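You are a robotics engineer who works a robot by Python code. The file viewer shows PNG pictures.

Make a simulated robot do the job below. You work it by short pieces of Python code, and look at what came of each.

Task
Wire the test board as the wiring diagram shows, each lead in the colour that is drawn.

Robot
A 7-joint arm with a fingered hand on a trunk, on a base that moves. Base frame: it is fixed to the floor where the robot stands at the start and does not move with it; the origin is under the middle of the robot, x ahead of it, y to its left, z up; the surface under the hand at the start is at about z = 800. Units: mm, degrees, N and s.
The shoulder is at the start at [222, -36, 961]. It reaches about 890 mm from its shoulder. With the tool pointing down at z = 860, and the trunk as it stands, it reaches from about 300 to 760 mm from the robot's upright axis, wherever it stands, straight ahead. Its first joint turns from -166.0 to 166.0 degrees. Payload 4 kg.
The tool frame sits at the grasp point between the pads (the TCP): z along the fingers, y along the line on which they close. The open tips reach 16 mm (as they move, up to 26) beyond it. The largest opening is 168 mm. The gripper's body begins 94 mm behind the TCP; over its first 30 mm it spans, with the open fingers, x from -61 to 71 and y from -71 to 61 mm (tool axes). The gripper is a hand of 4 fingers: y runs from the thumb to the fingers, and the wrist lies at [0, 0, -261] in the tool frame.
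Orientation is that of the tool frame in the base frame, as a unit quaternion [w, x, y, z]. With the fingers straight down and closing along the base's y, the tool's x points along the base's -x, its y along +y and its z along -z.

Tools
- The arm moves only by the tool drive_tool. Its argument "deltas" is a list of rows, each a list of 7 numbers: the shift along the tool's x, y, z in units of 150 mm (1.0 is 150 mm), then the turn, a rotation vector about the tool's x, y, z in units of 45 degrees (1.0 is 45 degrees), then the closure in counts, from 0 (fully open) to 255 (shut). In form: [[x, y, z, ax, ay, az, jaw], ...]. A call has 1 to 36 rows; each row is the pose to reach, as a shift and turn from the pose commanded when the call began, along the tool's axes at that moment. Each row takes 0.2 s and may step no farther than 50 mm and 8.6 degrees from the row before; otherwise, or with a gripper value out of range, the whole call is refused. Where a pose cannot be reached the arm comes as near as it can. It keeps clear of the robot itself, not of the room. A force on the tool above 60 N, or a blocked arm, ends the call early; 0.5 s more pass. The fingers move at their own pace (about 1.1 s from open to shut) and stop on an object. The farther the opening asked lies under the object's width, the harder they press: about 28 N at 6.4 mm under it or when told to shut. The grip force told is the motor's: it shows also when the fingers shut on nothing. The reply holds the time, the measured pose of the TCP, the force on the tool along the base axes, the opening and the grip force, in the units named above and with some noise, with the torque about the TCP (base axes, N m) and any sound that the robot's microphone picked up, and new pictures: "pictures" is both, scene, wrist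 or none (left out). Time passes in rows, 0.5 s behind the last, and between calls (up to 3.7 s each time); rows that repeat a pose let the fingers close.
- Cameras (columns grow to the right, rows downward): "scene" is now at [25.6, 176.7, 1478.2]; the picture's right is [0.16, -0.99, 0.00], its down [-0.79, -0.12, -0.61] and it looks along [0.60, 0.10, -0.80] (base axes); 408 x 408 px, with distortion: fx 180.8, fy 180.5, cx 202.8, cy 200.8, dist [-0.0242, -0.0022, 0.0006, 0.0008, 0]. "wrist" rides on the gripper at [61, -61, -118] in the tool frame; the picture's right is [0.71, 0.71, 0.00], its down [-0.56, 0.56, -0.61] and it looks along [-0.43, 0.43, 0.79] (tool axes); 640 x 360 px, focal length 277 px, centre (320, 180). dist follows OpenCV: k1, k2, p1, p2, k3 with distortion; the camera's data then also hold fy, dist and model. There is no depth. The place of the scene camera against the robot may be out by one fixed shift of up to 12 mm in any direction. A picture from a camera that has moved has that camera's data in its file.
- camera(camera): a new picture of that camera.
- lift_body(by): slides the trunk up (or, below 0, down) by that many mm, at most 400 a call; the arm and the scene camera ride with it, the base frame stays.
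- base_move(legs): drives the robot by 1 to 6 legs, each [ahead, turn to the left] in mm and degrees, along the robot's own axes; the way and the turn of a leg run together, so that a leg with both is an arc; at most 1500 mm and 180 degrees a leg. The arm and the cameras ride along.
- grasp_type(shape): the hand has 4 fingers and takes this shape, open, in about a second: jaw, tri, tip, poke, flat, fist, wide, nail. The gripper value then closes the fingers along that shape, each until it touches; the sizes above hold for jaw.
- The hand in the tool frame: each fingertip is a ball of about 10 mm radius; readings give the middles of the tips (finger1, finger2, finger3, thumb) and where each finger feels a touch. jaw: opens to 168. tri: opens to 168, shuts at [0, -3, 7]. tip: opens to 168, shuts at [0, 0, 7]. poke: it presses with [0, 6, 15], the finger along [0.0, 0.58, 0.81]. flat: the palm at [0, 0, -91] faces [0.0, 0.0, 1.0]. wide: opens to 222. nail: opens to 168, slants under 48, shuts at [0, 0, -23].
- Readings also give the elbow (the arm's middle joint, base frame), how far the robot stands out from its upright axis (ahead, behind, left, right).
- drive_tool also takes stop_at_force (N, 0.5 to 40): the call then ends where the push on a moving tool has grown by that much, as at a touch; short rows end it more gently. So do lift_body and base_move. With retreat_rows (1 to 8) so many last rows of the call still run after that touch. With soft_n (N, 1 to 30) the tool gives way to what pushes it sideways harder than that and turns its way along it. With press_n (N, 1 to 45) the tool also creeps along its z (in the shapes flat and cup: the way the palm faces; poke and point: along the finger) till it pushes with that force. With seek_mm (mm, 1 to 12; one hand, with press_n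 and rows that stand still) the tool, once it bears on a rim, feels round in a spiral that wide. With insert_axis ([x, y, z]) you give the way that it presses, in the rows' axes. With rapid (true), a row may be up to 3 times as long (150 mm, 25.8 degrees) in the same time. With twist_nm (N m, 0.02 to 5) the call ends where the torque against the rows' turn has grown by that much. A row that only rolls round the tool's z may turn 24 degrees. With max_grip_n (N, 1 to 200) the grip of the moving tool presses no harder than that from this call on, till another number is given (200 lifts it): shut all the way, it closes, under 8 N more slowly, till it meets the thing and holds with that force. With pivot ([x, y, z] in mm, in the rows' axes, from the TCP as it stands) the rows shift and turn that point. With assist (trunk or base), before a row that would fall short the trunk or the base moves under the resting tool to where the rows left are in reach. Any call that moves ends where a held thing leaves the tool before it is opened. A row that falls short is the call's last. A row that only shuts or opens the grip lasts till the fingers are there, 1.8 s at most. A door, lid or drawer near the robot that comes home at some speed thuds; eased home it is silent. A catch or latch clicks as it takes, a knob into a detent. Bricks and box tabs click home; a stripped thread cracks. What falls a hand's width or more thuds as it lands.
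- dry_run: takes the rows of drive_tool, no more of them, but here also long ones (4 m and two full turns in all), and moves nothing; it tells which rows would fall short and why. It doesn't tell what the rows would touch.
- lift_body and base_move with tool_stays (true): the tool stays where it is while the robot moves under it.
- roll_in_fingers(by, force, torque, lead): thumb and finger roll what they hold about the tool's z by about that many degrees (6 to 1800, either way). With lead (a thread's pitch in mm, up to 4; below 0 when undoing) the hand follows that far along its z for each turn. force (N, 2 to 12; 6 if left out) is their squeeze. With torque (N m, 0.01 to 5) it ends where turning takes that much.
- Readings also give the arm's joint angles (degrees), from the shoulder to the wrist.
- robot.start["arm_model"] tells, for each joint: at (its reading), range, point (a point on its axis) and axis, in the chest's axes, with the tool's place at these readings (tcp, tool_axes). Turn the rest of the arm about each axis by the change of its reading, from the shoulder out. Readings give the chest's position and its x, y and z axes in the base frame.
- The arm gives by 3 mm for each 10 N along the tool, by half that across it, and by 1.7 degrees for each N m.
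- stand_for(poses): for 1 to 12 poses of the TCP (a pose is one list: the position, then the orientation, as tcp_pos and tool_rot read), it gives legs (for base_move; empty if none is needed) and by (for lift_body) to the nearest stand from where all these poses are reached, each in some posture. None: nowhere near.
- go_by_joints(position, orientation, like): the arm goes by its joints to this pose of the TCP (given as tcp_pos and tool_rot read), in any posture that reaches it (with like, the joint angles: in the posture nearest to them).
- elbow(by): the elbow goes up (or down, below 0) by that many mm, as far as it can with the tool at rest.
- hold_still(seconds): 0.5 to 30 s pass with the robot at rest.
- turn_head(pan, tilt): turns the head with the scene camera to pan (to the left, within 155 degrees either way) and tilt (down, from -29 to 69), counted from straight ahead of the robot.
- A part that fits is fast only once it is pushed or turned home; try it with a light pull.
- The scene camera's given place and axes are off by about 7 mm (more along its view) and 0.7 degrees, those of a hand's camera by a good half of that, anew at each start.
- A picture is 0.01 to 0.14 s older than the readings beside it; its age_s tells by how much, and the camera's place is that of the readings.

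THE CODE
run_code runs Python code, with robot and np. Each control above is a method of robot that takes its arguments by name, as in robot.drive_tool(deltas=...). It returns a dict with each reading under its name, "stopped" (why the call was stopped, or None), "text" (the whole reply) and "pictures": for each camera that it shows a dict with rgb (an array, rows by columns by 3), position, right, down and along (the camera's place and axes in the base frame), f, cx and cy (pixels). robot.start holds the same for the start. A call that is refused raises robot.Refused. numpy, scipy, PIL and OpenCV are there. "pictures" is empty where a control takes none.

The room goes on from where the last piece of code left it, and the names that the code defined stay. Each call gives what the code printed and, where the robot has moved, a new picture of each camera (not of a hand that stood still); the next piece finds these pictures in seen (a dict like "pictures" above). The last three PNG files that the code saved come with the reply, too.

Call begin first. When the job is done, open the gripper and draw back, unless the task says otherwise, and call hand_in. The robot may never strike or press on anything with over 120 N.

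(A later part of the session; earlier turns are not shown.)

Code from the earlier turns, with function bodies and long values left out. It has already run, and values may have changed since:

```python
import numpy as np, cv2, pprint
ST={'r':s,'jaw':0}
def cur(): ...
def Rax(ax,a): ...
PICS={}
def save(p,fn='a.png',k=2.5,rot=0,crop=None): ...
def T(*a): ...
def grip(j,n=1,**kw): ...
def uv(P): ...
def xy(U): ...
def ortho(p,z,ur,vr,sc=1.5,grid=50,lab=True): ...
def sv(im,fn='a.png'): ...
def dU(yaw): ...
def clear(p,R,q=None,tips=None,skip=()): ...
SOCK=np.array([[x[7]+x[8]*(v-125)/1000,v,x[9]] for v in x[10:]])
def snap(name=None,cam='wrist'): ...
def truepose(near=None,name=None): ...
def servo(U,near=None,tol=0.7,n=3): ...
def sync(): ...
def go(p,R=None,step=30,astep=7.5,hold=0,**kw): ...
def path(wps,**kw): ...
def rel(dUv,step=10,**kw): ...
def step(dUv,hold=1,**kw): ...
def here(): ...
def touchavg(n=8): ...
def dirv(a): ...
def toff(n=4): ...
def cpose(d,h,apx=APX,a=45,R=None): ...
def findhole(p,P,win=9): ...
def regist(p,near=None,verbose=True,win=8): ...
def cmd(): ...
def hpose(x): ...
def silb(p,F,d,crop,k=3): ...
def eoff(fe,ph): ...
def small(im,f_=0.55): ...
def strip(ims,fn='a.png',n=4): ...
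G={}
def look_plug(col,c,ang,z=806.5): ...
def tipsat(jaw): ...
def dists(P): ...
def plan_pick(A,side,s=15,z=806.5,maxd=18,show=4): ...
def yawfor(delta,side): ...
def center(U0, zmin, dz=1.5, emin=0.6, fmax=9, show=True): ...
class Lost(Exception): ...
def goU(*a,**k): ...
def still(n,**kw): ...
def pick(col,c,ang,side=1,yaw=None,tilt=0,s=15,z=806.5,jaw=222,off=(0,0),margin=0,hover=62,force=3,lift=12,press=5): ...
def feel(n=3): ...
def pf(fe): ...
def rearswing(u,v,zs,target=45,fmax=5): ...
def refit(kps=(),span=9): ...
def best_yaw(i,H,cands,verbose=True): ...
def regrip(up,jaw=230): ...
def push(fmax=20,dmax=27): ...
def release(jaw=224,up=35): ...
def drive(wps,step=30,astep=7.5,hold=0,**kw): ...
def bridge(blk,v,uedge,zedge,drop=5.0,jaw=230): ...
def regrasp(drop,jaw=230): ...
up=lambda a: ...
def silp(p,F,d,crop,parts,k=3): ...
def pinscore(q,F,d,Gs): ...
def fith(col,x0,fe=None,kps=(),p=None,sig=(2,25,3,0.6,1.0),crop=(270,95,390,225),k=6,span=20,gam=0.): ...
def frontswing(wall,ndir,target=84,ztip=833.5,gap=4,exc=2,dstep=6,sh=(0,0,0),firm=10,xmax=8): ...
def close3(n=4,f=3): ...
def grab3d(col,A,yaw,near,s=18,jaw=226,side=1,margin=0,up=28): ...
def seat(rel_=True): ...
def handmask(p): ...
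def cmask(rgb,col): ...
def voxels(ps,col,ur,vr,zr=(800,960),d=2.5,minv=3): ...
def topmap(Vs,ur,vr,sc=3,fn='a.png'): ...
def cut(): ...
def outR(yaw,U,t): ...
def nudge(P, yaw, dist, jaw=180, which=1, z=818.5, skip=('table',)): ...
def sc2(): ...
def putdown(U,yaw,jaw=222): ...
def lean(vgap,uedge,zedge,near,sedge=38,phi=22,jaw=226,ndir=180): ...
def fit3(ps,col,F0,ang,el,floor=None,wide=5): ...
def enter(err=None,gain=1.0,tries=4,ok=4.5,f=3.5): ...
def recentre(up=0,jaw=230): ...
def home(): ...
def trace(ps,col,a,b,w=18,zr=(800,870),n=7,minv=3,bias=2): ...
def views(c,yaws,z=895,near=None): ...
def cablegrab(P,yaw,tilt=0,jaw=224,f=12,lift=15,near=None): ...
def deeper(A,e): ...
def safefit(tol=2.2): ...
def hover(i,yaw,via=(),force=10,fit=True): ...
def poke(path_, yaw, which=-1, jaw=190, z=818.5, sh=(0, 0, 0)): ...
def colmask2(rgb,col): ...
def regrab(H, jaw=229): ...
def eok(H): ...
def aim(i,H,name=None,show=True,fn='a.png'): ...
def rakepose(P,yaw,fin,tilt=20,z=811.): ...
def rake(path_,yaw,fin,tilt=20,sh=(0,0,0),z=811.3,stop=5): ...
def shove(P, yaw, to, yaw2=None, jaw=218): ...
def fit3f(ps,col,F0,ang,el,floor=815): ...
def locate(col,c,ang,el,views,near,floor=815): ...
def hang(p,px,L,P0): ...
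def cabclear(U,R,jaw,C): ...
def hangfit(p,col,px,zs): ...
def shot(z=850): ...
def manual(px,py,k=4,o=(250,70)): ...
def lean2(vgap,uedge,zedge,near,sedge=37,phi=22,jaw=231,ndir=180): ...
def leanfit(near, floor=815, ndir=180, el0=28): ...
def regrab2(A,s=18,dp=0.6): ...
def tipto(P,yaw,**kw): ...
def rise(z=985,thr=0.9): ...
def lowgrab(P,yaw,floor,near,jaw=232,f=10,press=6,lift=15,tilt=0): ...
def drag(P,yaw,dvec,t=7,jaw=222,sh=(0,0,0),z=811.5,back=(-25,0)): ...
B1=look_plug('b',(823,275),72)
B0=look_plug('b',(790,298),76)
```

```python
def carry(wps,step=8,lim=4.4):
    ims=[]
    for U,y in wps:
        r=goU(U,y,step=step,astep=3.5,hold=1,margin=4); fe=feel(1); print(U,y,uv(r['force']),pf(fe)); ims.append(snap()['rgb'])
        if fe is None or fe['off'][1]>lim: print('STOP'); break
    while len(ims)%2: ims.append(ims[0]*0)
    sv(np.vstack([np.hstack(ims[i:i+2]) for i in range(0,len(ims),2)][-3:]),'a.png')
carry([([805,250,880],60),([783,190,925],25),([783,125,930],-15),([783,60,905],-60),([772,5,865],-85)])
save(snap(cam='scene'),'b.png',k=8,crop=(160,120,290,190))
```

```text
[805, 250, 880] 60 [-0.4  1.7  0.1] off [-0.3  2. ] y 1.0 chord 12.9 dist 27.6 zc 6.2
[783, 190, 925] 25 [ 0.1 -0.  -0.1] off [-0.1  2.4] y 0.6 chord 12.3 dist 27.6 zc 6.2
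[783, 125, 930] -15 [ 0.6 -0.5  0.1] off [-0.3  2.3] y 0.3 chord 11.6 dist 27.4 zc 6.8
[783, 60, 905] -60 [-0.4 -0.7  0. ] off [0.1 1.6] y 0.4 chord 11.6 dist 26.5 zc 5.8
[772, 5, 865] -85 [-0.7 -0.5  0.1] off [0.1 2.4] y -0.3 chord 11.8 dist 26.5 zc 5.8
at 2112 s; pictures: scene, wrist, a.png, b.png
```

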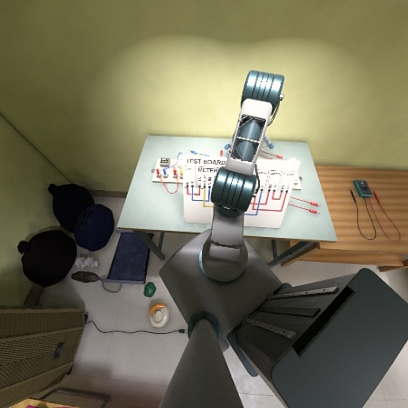

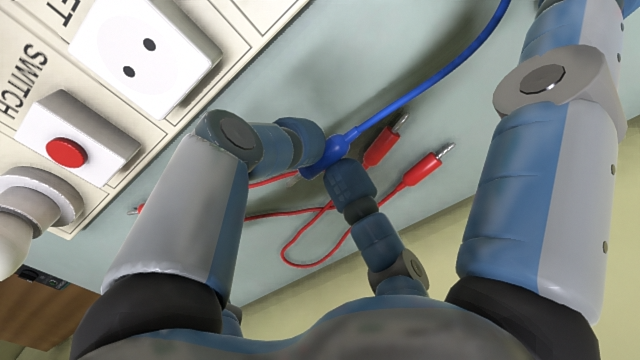

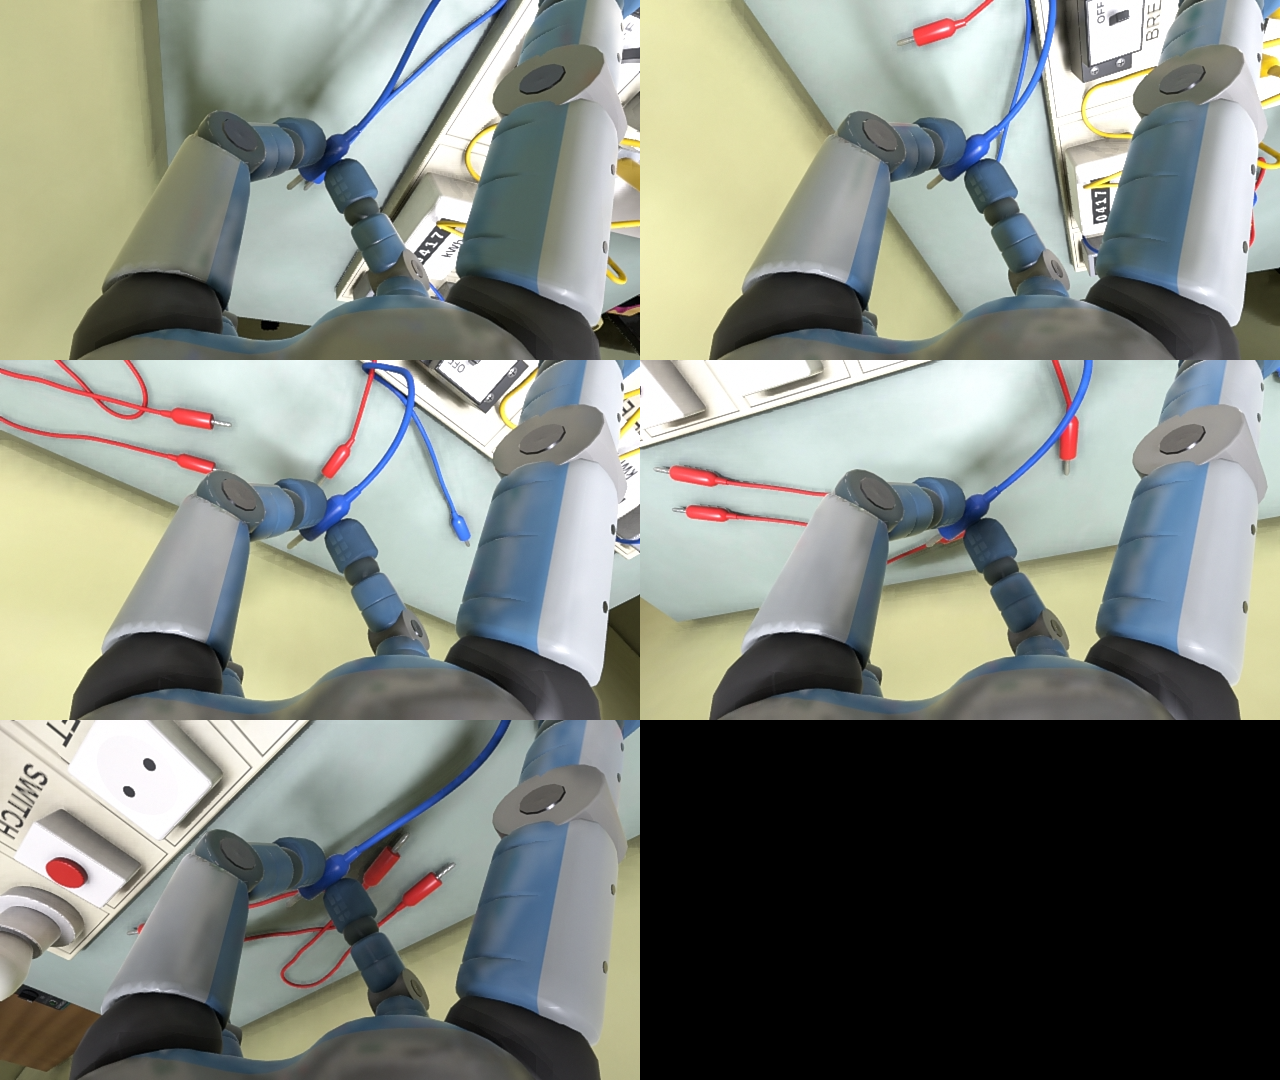

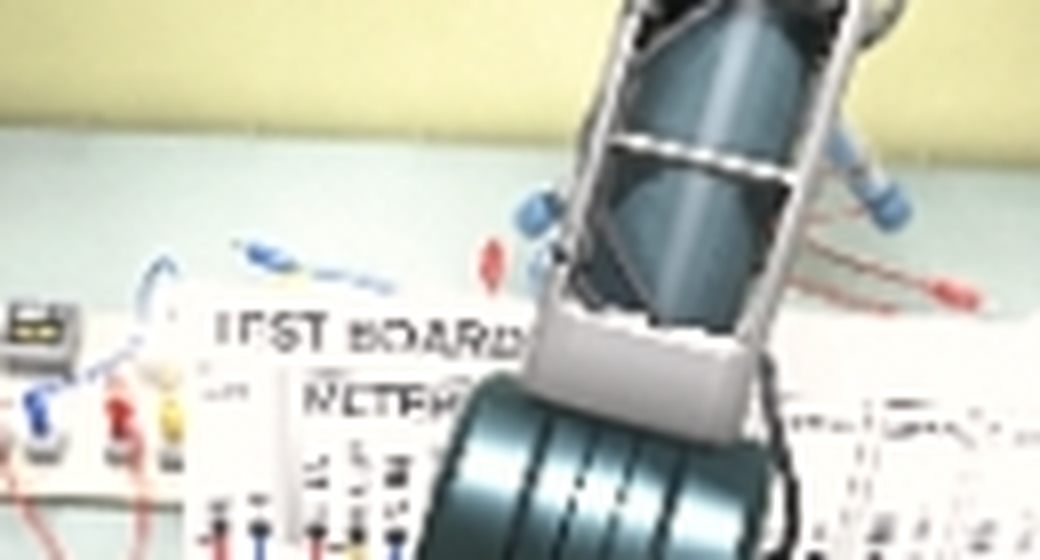

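```python
putdown([766,8],-88); grip(190,max_grip_n=200); goU([770,60,900],-88,margin=4); goU([775,125,895],-90,hold=1,margin=4)
p=snap(); A=look_plug('r',(790,142),0); sv(ortho(p,805,(680,880),(-40,260),sc=4),'a.png')
```

```text
plug F [805.5 142.9 806.5] ang -3.6 fill 0.93 cmd-cam [ 0.1 -1.  -0.3]
at 2123 s; pictures: scene, wrist, a.png
```

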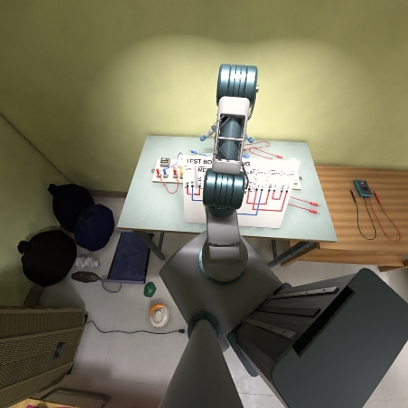

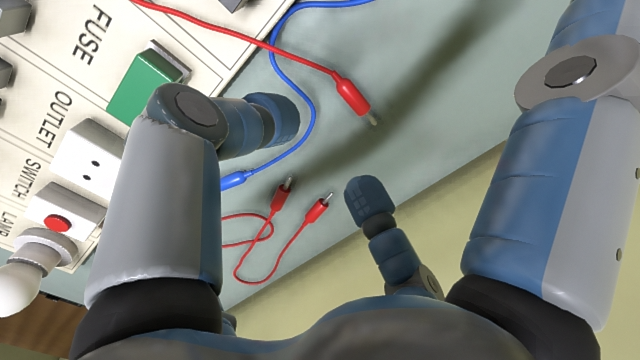

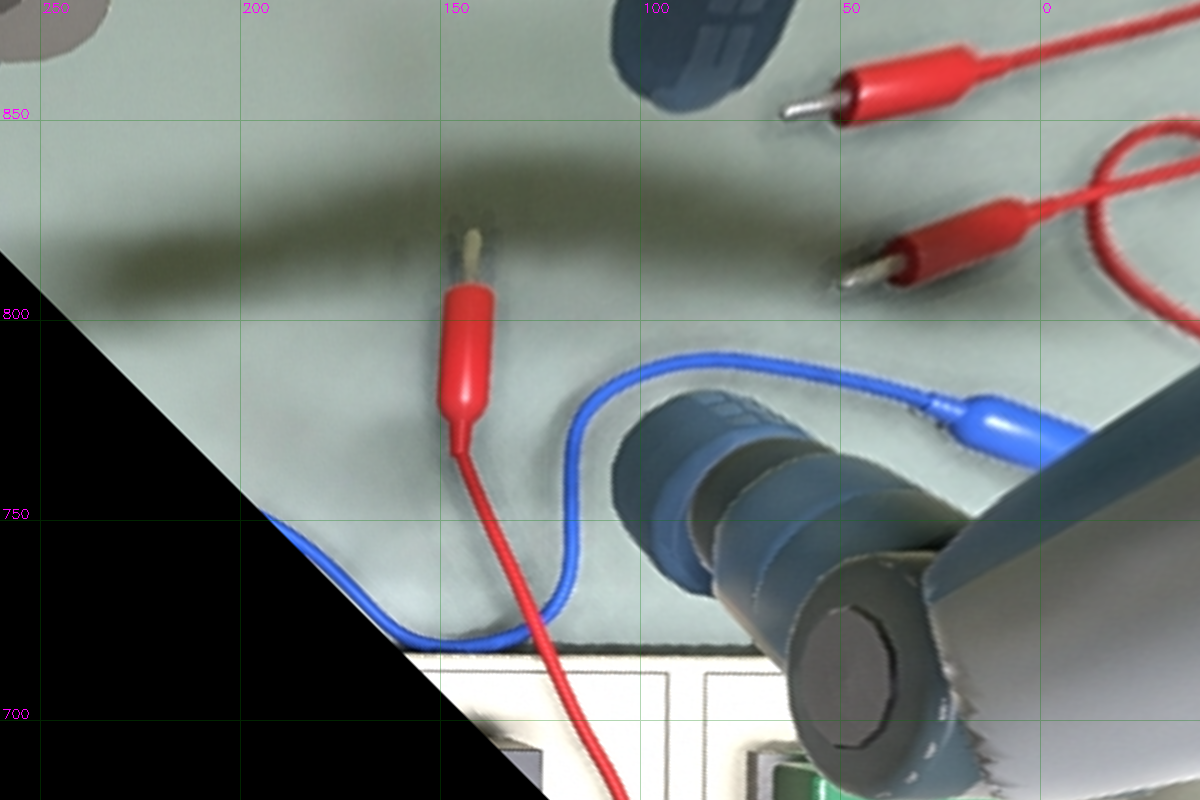

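```python
hg=np.array([766.,145]); pts=[hg+36*dirv(a)[:2]+[0,dv] for a,dv in ((-36,0),(-15,0),(5,2),(25,6),(42,10),(52,12))]
poke(pts,-90,which=-1,jaw=195,sh=A['shift'])
goU([775,185,875],-110,hold=1,margin=2); A=look_plug('r',(775,185),70); sv(ortho(PICS['lp'],805,(700,880),(60,300),sc=4),'a.png'); pl=plan_pick(A,1,s=15)
```

```text
STOPPED stopped in row 8: the force on the tool changed by as much as was aske
  down at [825.1 122.9 818.1]
  plug F [783.3 201.3 806.5] ang 45.2 fill 0.92 cmd-cam [ 0.2 -1.4 -0.1]
   (np.float64(4.6), {'yaw': -134.761778784819, 'tilt': 3, 'jaw': 220, 'off': [0.0, -0.0]}, 0.0, (5.0, 'board', 'f2'))
   (np.float64(4.4), {'yaw': -137.761778784819, 'tilt': 3, 'jaw': 220, 'off': [0.0, -0.0]}, -3.0, (5.0, 'board', 'f2'))
   (np.float64(4.4), {'yaw': -131.761778784819, 'tilt': 3, 'jaw': 220, 'off': [0.0, -0.0]}, 3.0, (5.0, 'board', 'f2'))
   (np.float64(4.1), {'yaw': -140.761778784819, 'tilt': 3, 'jaw': 220, 'off': [0.0, -0.0]}, -6.0, (5.0, 'board', 'f2'))
at 2140 s; pictures: scene, wrist, a.png
```

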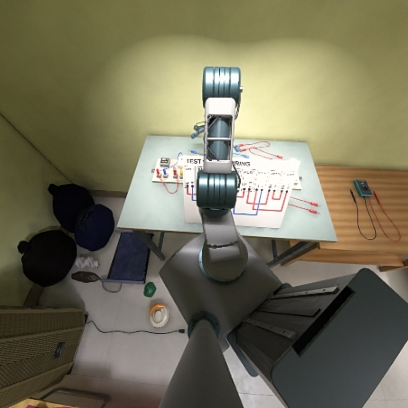

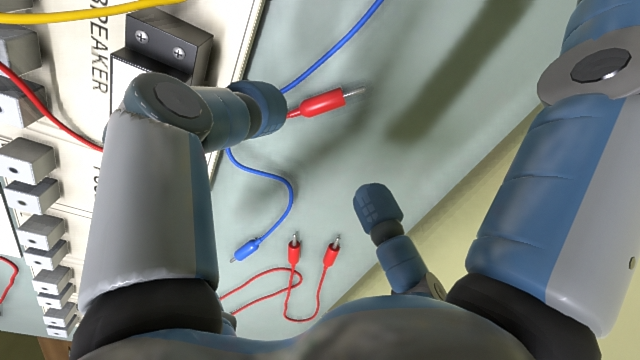

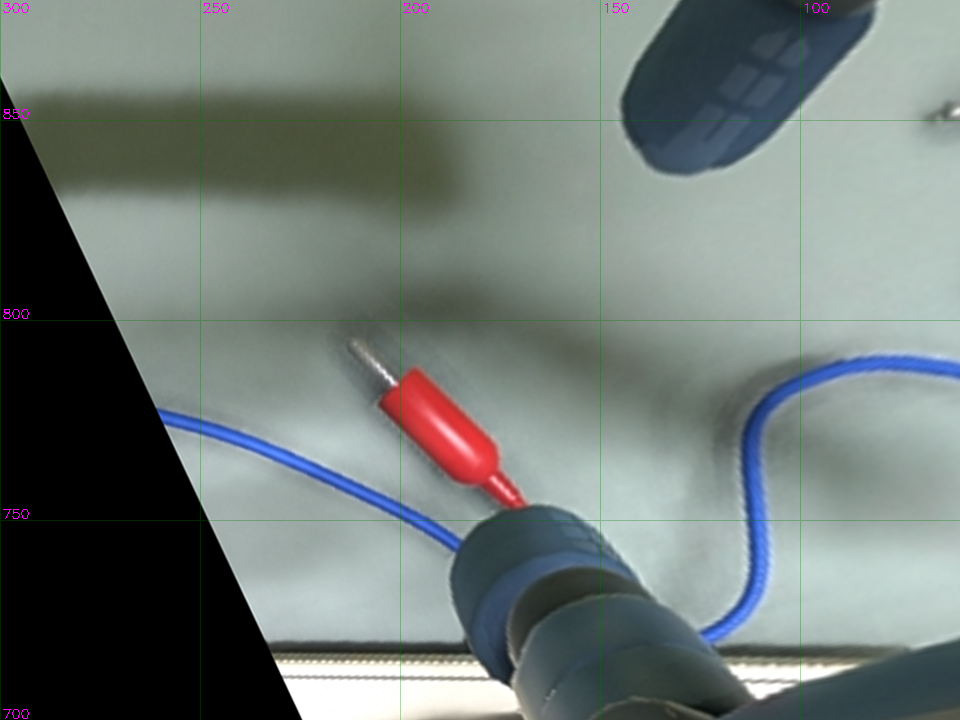

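```python
grip(195,max_grip_n=200); goU([810,235,875],-95,margin=3)
poke([(789,232),(770,236),(750,240)],-95,which=-1,jaw=195,sh=A['shift'])
goU([770,200,930],-95,margin=4); goU([765,190,945],45,step=30,margin=4); goU([773,190,870],45,hold=1,margin=3)
A=look_plug('r',(773,190),45); sv(ortho(PICS['lp'],805,(700,880),(60,340),sc=4),'b.png'); pl=plan_pick(A,-1,s=15)
```

```text
STOPPED stopped in row 8: the force on the tool changed by as much as was aske
  down at [818.7 227.7 818.8]
  plug F [783.9 202.2 806.5] ang 44.2 fill 0.94 cmd-cam [-0.2  0.   0.5]
   (np.float64(4.6), {'yaw': 44.15881615133094, 'tilt': 3, 'jaw': 220, 'off': [-0.0, 0.0]}, 0.0, (5.0, 'board', 'f0'))
   (np.float64(4.4), {'yaw': 41.15881615133094, 'tilt': 3, 'jaw': 220, 'off': [-0.0, 0.0]}, -3.0, (5.0, 'board', 'f0'))
   (np.float64(4.4), {'yaw': 47.15881615133094, 'tilt': 3, 'jaw': 220, 'off': [-0.0, 0.0]}, 3.0, (5.0, 'board', 'f0'))
   (np.float64(4.1), {'yaw': 50.15881615133094, 'tilt': 3, 'jaw': 220, 'off': [-0.0, 0.0]}, 6.0, (5.0, 'board', 'f0'))
at 2160 s; pictures: scene, wrist, b.png
```

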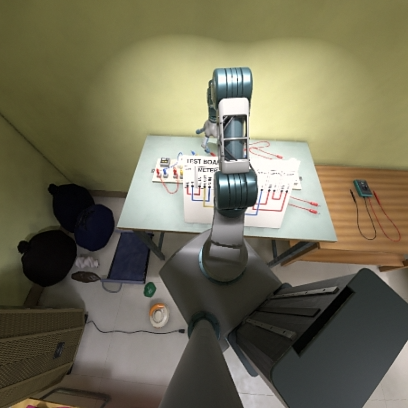

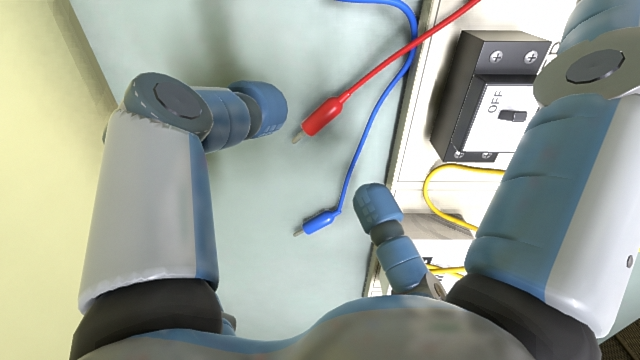

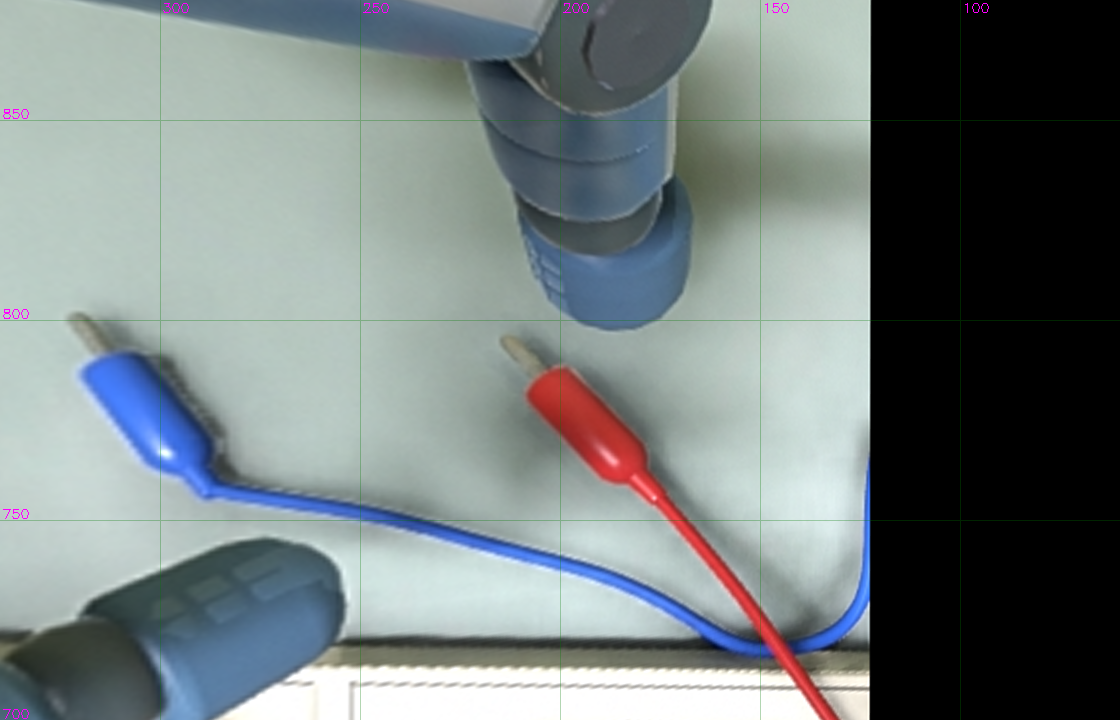

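```python
H=pick('r',(773,191),44,side=-1,tilt=3,s=15,jaw=223,press=6); print(G['fe']['off'])
```

```text
plug F [782.3 202.5 806.5] ang 44.4 fill 0.94 cmd-cam [ 1.1  0.  -1.3]
  clear [(12.4, 'board', 'f0'), (14.2, 'fuse', 'f0'), (18.5, 'breaker', 'f0')]
STOPPED stopped in row 7: the force on the tool changed by as much as was aske
  down at [772.4 191.4 818.6] [None, None, None, [-5.4, -20.4, 18.3]]
  press [-0.1 -1.   2.6] [None, None, None, [-6.5, -21.3, 17.7]]
  press [-0.7 -0.6  4.8] [None, [-6.2, 19.9, 17.2], None, [-6.6, -21.4, 17.9]]
  gap 8.2 gf 2.8 tips [0.4, 13.1, 6.0] [0.5, -13.2, 6.5] idle [117.3, -0.1, -7.4] touch [None, [-3.4, 10.2, 12.5], None, [-2.8, -9.8, 12.7]] meanF [-0.55, 0.19, 5.33]
  gap 7.0 gf 3.6 tips [-0.5, 11.8, 6.7] [0.5, -13.2, 6.5] idle [116.1, 0.3, -5.8] touch [None, [0.3, 5.0, 9.3], None, [0.1, -5.7, 9.3]] meanF [-0.16, 0.29, 0.1]
  held [ 14.  181.9  -0.   -0.2  -3.7] off [0.1 2.3] chord 10.0
[0.1 2.3]
at 2172 s; pictures: scene, wrist, a.png
```

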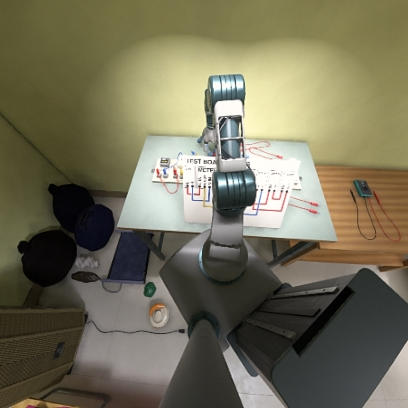

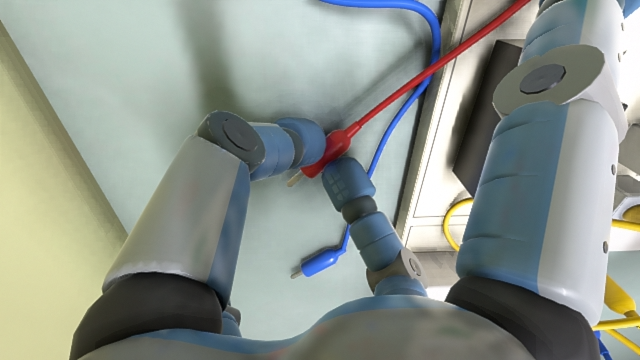

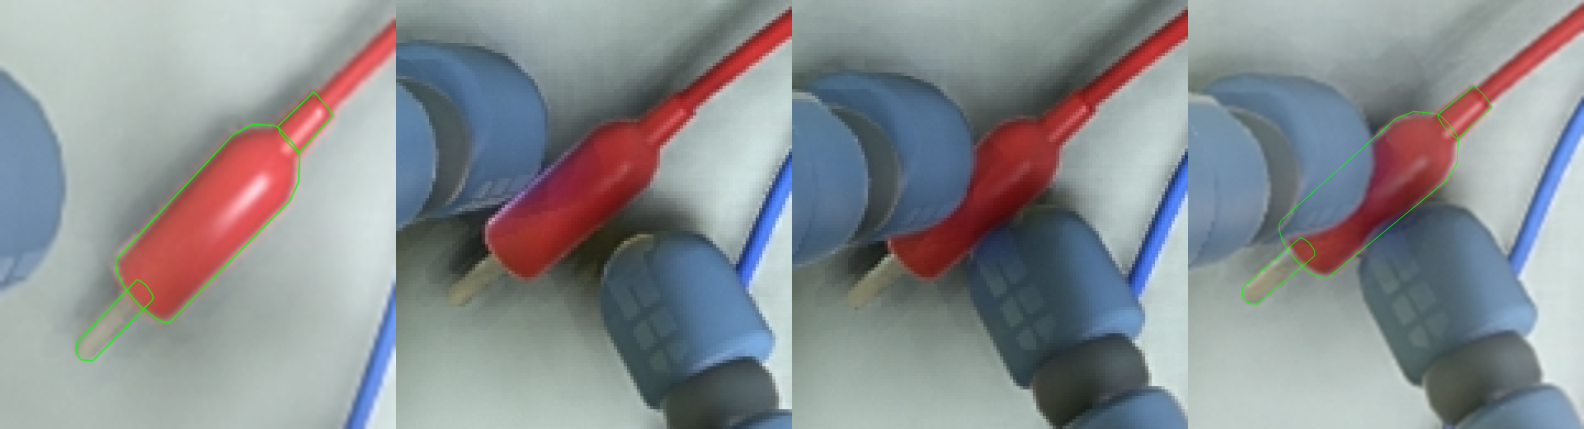

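```python
carry([([782,150,890],15),([788,85,895],-35),([800,30,895],-80),([745,15,895],-130),([695,45,890],-170),([655,54,882],-180)])
H=refit()
```

```text
[782, 150, 890] 15 [-0.2  0.6  0.1] off [0.2 2.4] y 0.1 chord 11.3 dist 25.1 zc 6.7
[788, 85, 895] -35 [-0.2  0.4 -0.2] off [-0.7  3.3] y -0.4 chord 9.7 dist 24.6 zc 6.8
[800, 30, 895] -80 [-0.5 -0.6 -0.5] off [-0.8  1.8] y -0.1 chord 9.9 dist 23.4 zc 5.8
[745, 15, 895] -130 [ 0.  -0.3 -0.1] off [0.2 2.5] y -0.3 chord 9.2 dist 24.1 zc 5.8
[695, 45, 890] -170 [-0.4 -0.2  0.1] off [-0.4  2.4] y 0.0 chord 10.0 dist 23.6 zc 6.7
[655, 54, 882] -180 [ 1.3  0.3 -0.7] off [-0.2  3.2] y -0.4 chord 8.7 dist 23.6 zc 6.7
  refit [ 14.3 186.1   1.   -0.6  -5.2] tip [-30.7  -0.    8.8] off [0.1 2.9] y -0.5 chord 8.8 dist 23.6 zc 6.7
at 2190 s; pictures: scene, wrist, a.png
```

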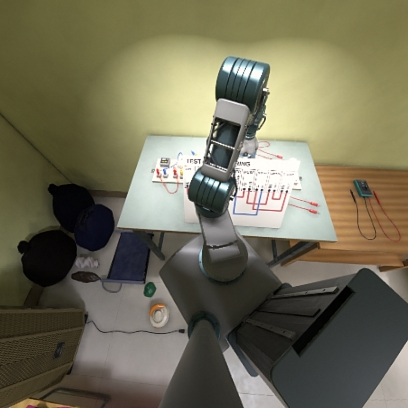

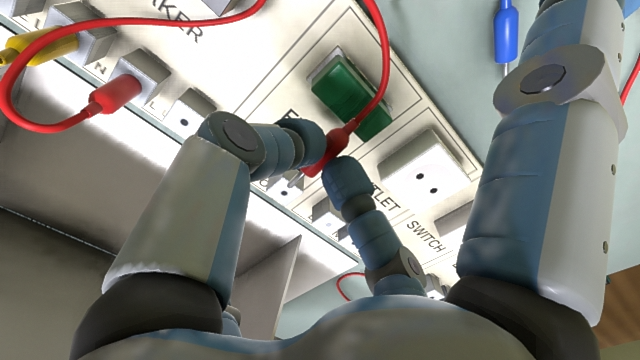

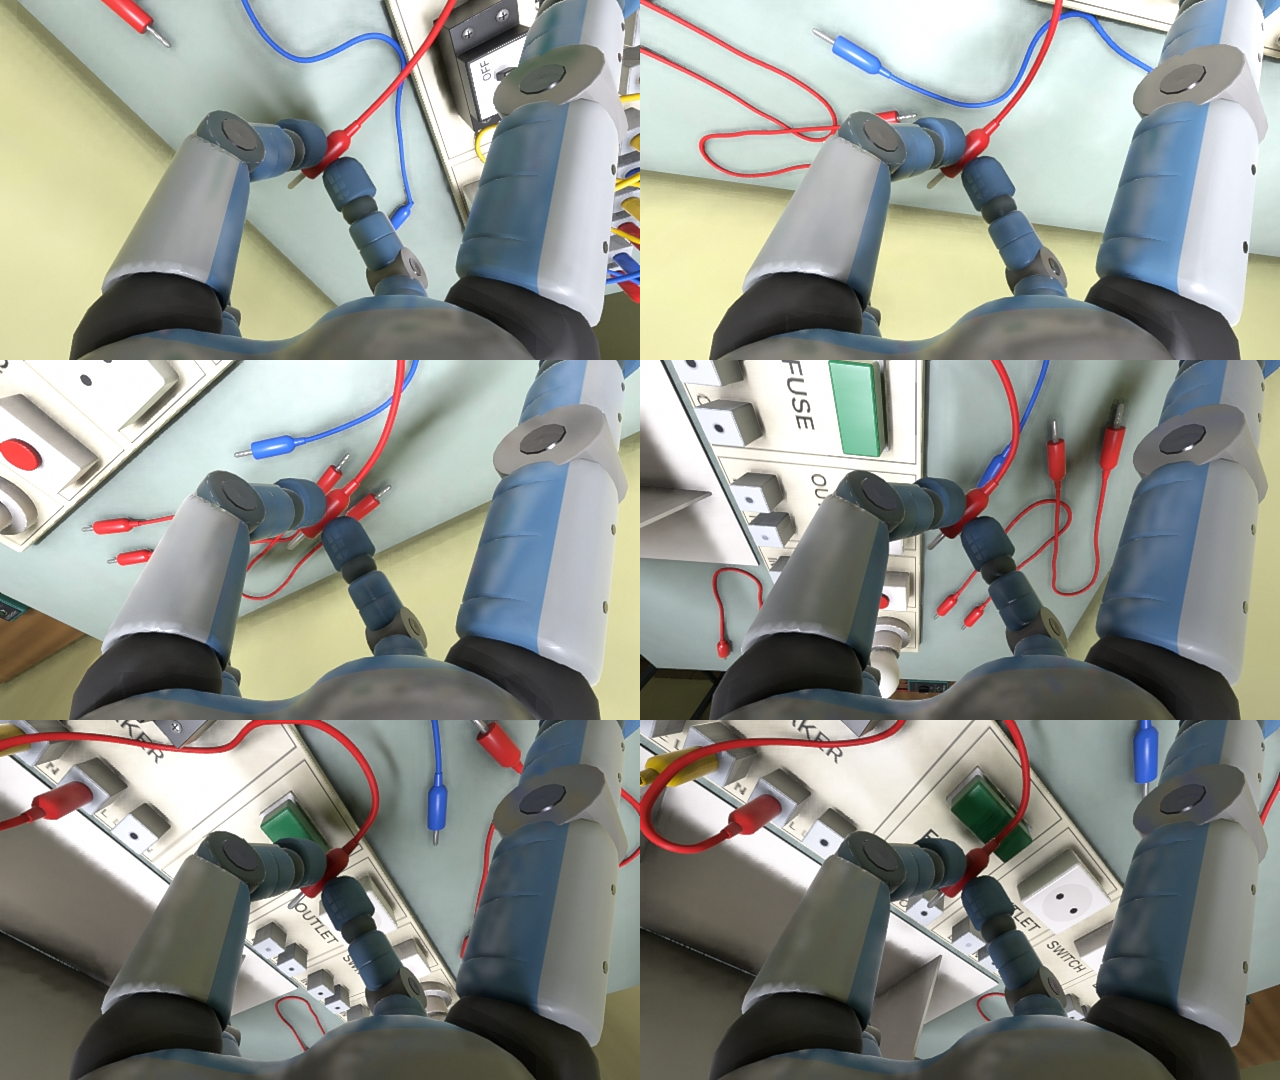

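```python
lean2(54,667,838,9); A=leanfit(9); ST['blend']=False; grip(218,n=3); A2=leanfit(9); ST['blend']=True; strip(G['ims']+[A['im'],A2['im']])
```

```text
STOPPED stopped in row 3: the held thing left the tool; the commanded pose is 
  lean shift [-0.8 -0.7 -0. ] z 850.1 [0.5, 0.6] None
  gap 16.2 gf 0.0 tips [-0.4, 16.9, 6.2] [-0.3, -17.4, 6.5] idle [124.2, -0.3, -12.6] touch None meanF [0.19, 0.3, 0.08]
  F [631.9  48.7 824.6] ang 188.6 el 25.5 tip [617.6  46.6 817.7] relief [667.6  54.1 841.8] cmd-true [-0.6 -0.7 -0.1]
  F [631.7  49.2 824.7] ang 186.9 el 24.9 tip [617.3  47.5 817.9] relief [667.7  53.6 841.5] cmd-true [-0.6 -0.7 -0.1]
at 2196 s; pictures: scene, wrist, a.png
```

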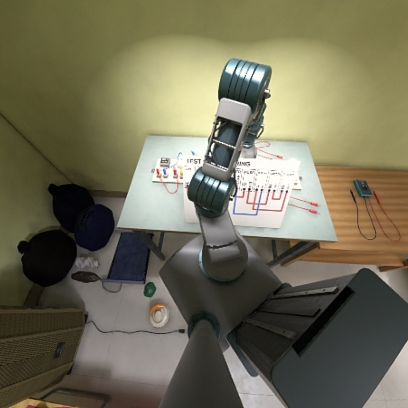

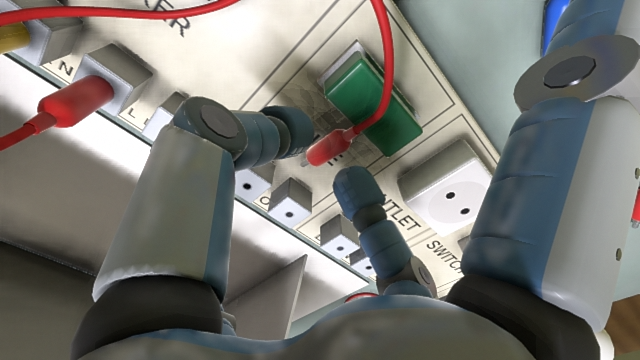

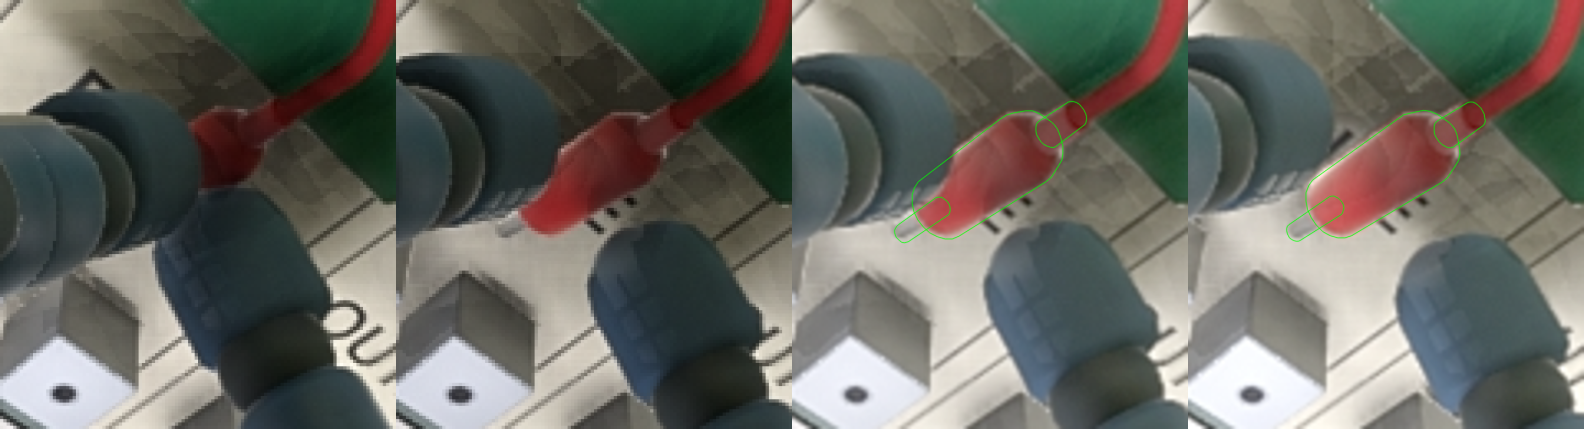

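```python
rel([0,0,30],step=8); grip(195); print(rise(960)); goU([690,50,975],-180,margin=4); goU([690,50,975],-10,step=30,margin=4)
A=locate('r',A2['F']-15*A2['d'],187,25,[([660,54,900],-20),([650,54,895],10),([650,50,900],50)],10)
print(A2['F'])
H=grab3d('r',deeper(A,0.6),A['ang']-180,10,s=18); print(eok(H))
```

```text
True
  F [632.5  50.2 826.8] ang 187.3 el 28.6 tip [618.6  48.4 819.1] relief [667.4  54.6 845.9]
  lowered by 2.2 [632.9  50.9 824.6]
[631.7  49.2 824.7]
  clear [(3.4, 'fuse', 'f3'), (7.6, 'board', 'f1'), (10.6, 'outlet', 'f3')]
  shift [-0.4 -1.4  0. ]
  grabbed off [ 0.1 -0.3] y 0.0 chord 12.2 dist 26.6 zc 6.6 [16.5 29.3  1.6  0.6 -2.4]
True
at 2226 s; pictures: scene, wrist, b.png, a.png
```

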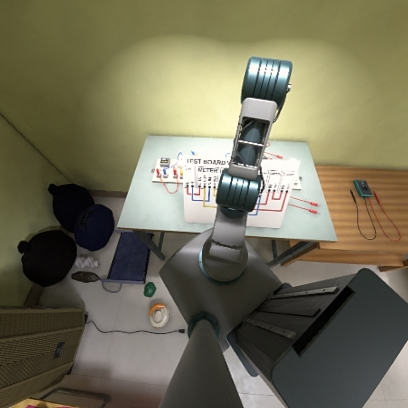

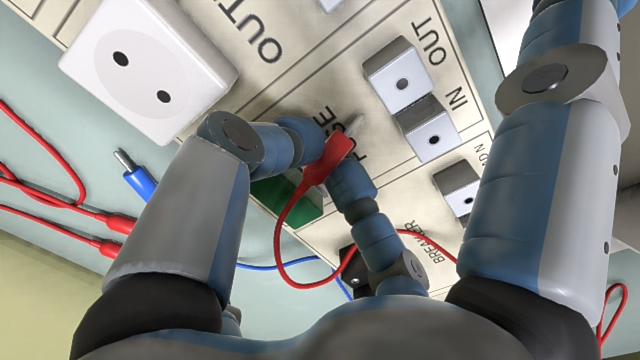

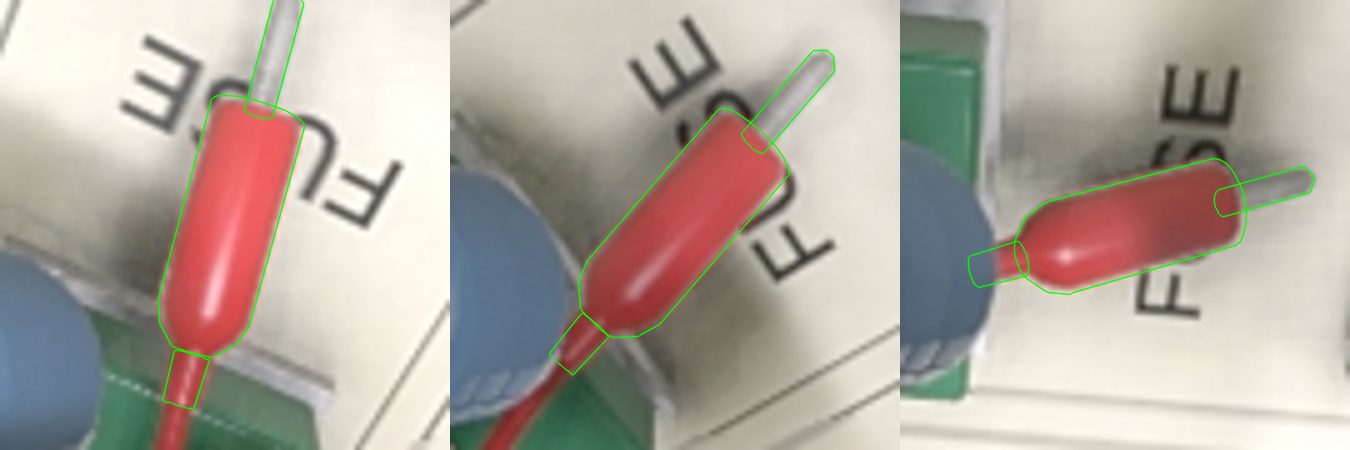

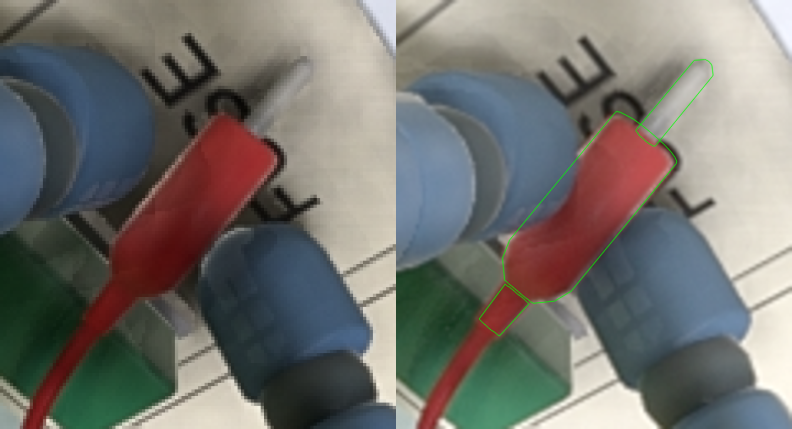

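```python
rel([0,0,22],step=6,hold=1); goU(here()[0],0,astep=3,margin=0); H=refit()
H=frontswing((SOCK[10,0]+11.2,SOCK[10,1]),180,target=85,ztip=831.5,gap=3)
import shutil; shutil.copy('a.png','b.png')
o=best_yaw(10,G['H'],[0,10,20,30,40,50])
```

```text
refit [16.2 29.   1.2  0.5 -2.5] tip [29.3  1.2 20.4] off [ 0.1 -0.6] y -0.1 chord 12.9 dist 26.6 zc 6.7
  swing a35+0:34 s16 e-2 F0.9 | a41+0:47 s15 e-2 F0.6 | a47+0:42 s16 e-2 F0.5 | a53+0:49 s15 e-2 F0.9 | a59+0:57 s15 e-2 F0.5 | a65+0:60 s15 e-2 F0.8 | a71+0:68 s14 e-2 F0.3 | a77+0:73 s14 e-1 F0.6 | a83+0:79 s14 e-1 F0.5 | a85+0:80 s14 e-1 F0.5 | a85+1:84 s14 e-1 F0.9
  refit [13.6 81.5 -2.   0.5 -0.6] tip [ 5.  -0.6 36.1] off [ 0.1 -1. ] y 0.1 chord 12.4 dist 25.4 zc 6.0
   (0, (-4.3, 'card', 'cam'), -104, np.float64(11.0))
   (10, (5.9, 'card', 'cam'), -114, np.float64(2.9))
   (20, (8.3, 'card', 'wrist'), -122, np.float64(0.1))
   (30, (11.5, 'card', 'wrist'), -129, np.float64(0.0))
   (40, (8.7, 'gusR', 'f0'), -136, np.float64(0.4))
   (50, (-2.3, 'gusR', 'f0'), -143, np.float64(0.2))
at 2250 s; pictures: scene, wrist, a.png, b.png
```

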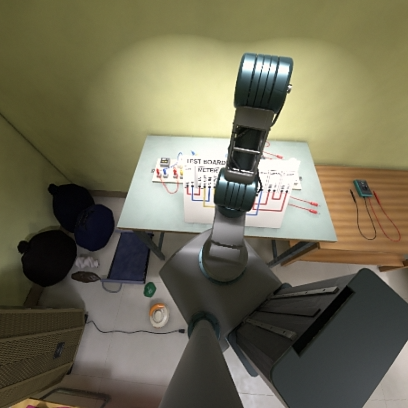

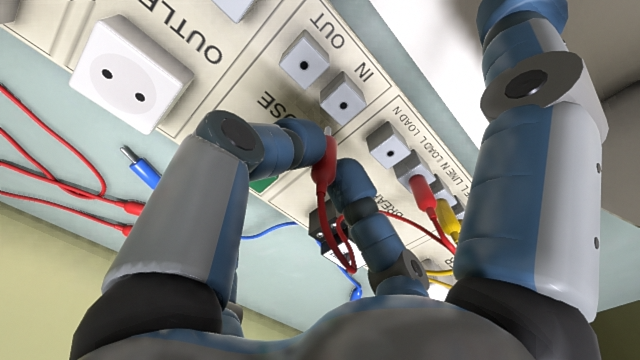

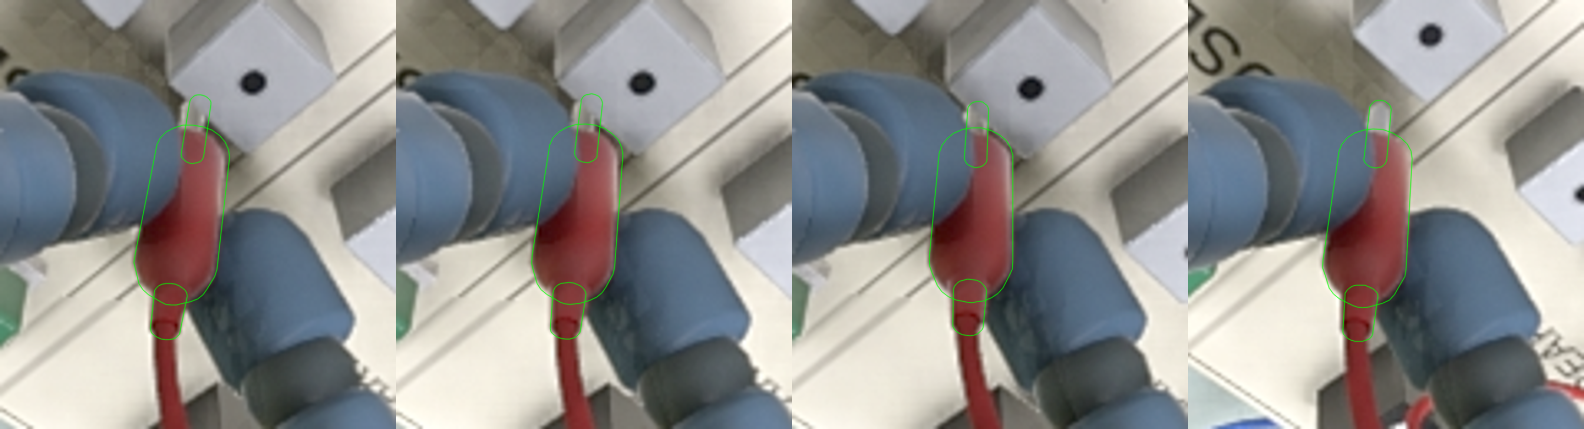

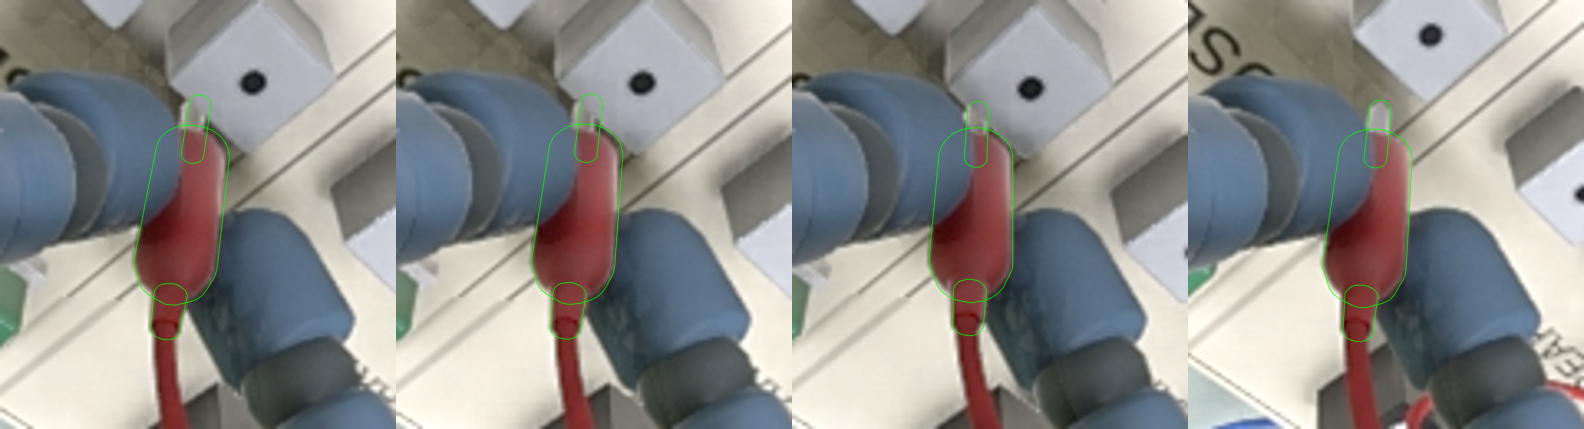

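```python
err=hover(10,32,via=[([615,71,903],32)],force=10,fit=True); d=enter(tries=3); save(snap(),'b.png',k=2)
```

```text
holes [(10, [1.6, 0.5]), (11, [1.7, 0.6])]
  tip - hole [-0.1  0.2 12.5] plug dir [ -0.7  -0.9 -57.3]
  holes [(10, [0.3, 1.4]), (11, [0.4, 1.4])]
  tip - hole [ 0.3 -0.3  4.6] plug dir [ -0.6  -0.9 -57.3]
  x [13.7 80.4 -2.2  0.3 -0.7]
STOPPED stopped in row 17: the force on the tool changed by as much as was ask
  depth 6.7 F [ 0.  -0.3  1.6] off [ 0.1 -1.1] y -0.0 chord 11.5 dist 24.2 zc 6.5
  holes [(10, [1.5, 3.3]), (11, [0.8, 1.8])]
  using last offset [0.3 1.4 0. ]
  tip - hole [-0.2  0.1 -7.2] plug dir [ -0.7  -1.  -57.3]
at 2262 s; pictures: scene, wrist, a.png, b.png
```

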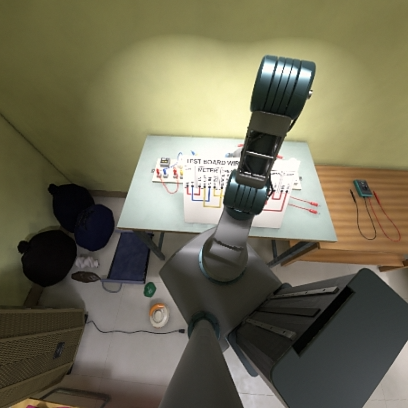

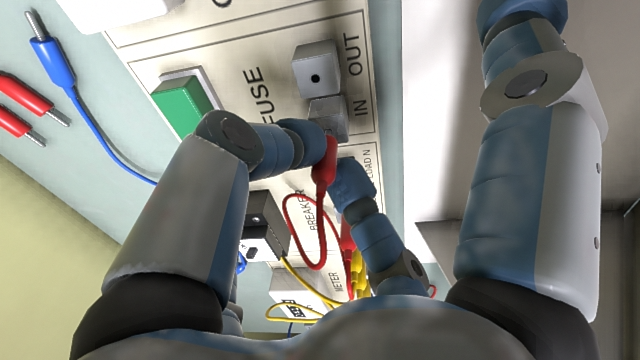

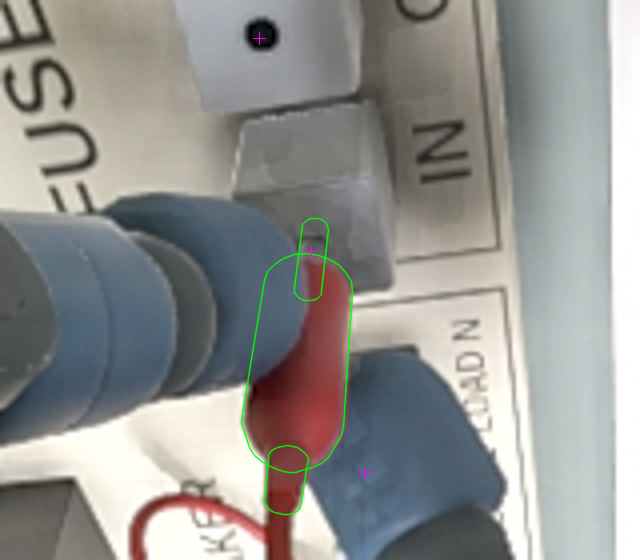

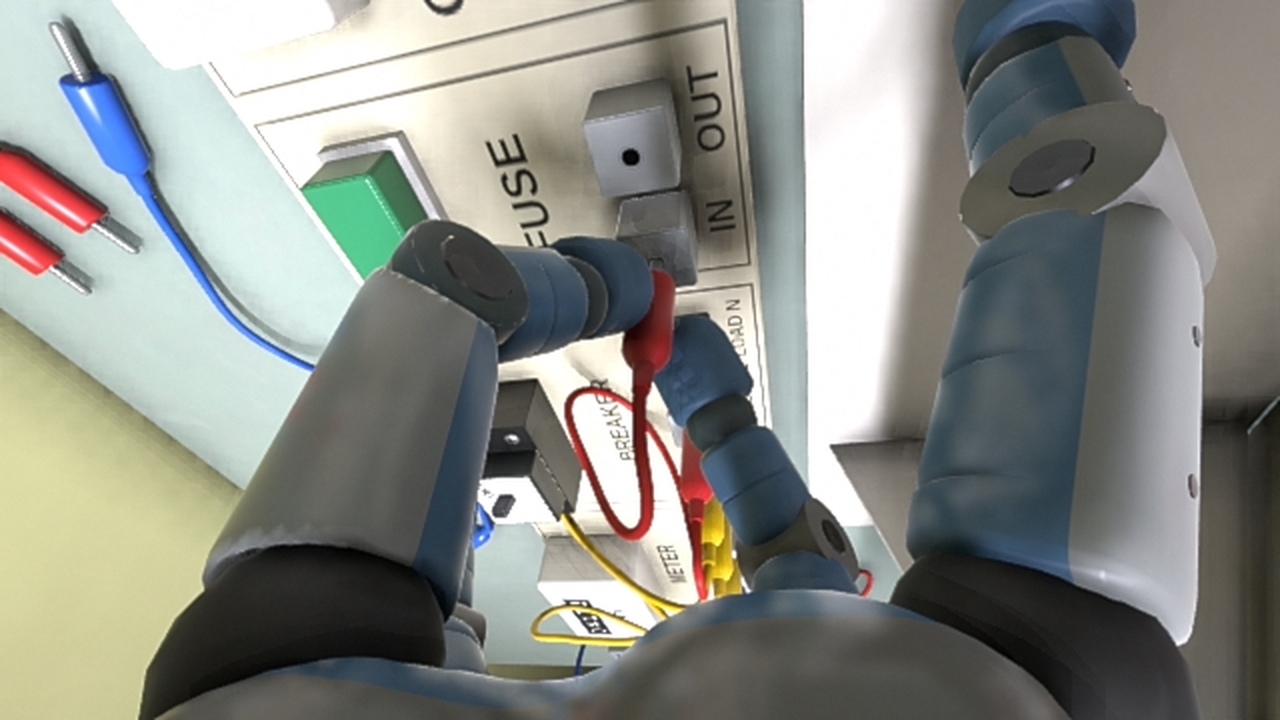

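```python
def home2(up=6):
    grip(255,n=6,max_grip_n=12); push(fmax=6,dmax=10.5); F=uv(ST['r']['mean force']); step([0,0,0.33*max(0,F[2])],hold=1); regrip(up)
    return home()
ok=home2(); print(ok)
if ok: print(rise(975)); save(snap(),'a.png',k=2)
```

```text
push (cmd depth, depth, Fz, Fside) [(8.7, 7.6, 2.9, 0.4), (10.7, 10.1, 2.4, 0.3)]
  touch [None, [0.0, 6.4, 5.3], None, [0.5, -5.3, 6.1]]
  regrip off [-0.1 -0.4] y -0.0 chord 11.3 dist 25.8 zc 6.7
  push (cmd depth, depth, Fz, Fside) [(11.6, 11.2, 2.2, 0.3), (13.6, 12.0, 5.1, 0.8), (15.6, 11.9, 7.2, 0.9), (17.6, 15.1, 9.4, 1.2), (19.6, 17.0, 8.9, 1.4), (21.6, 19.0, 10.2, 1.1), (23.6, 19.4, 14.1, 2.5), (25.6, 18.9, 17.0, 1.5), (27.6, 19.2, 22.5, 2.9)]
  touch [None, [-0.6, 6.4, 6.6], None, [0.0, -6.5, 5.8]]
t 2283.2 U [596.3  68.6 897.2] yaw 31.9 zaxis [  6.    6.  -56.7] F [ 0.6 -0.6  0.5] gap 36.2 gf 0.1 J [57.3, -2.9, 1.2, 143.0, -8.7, 31.3, -132.6] trunk 1.0 [(15.6, 'plugs', 'f1'), (21.1, 'gusR', 'f0')]
True
True
at 2290 s; pictures: scene, wrist, b.png, a.png
```

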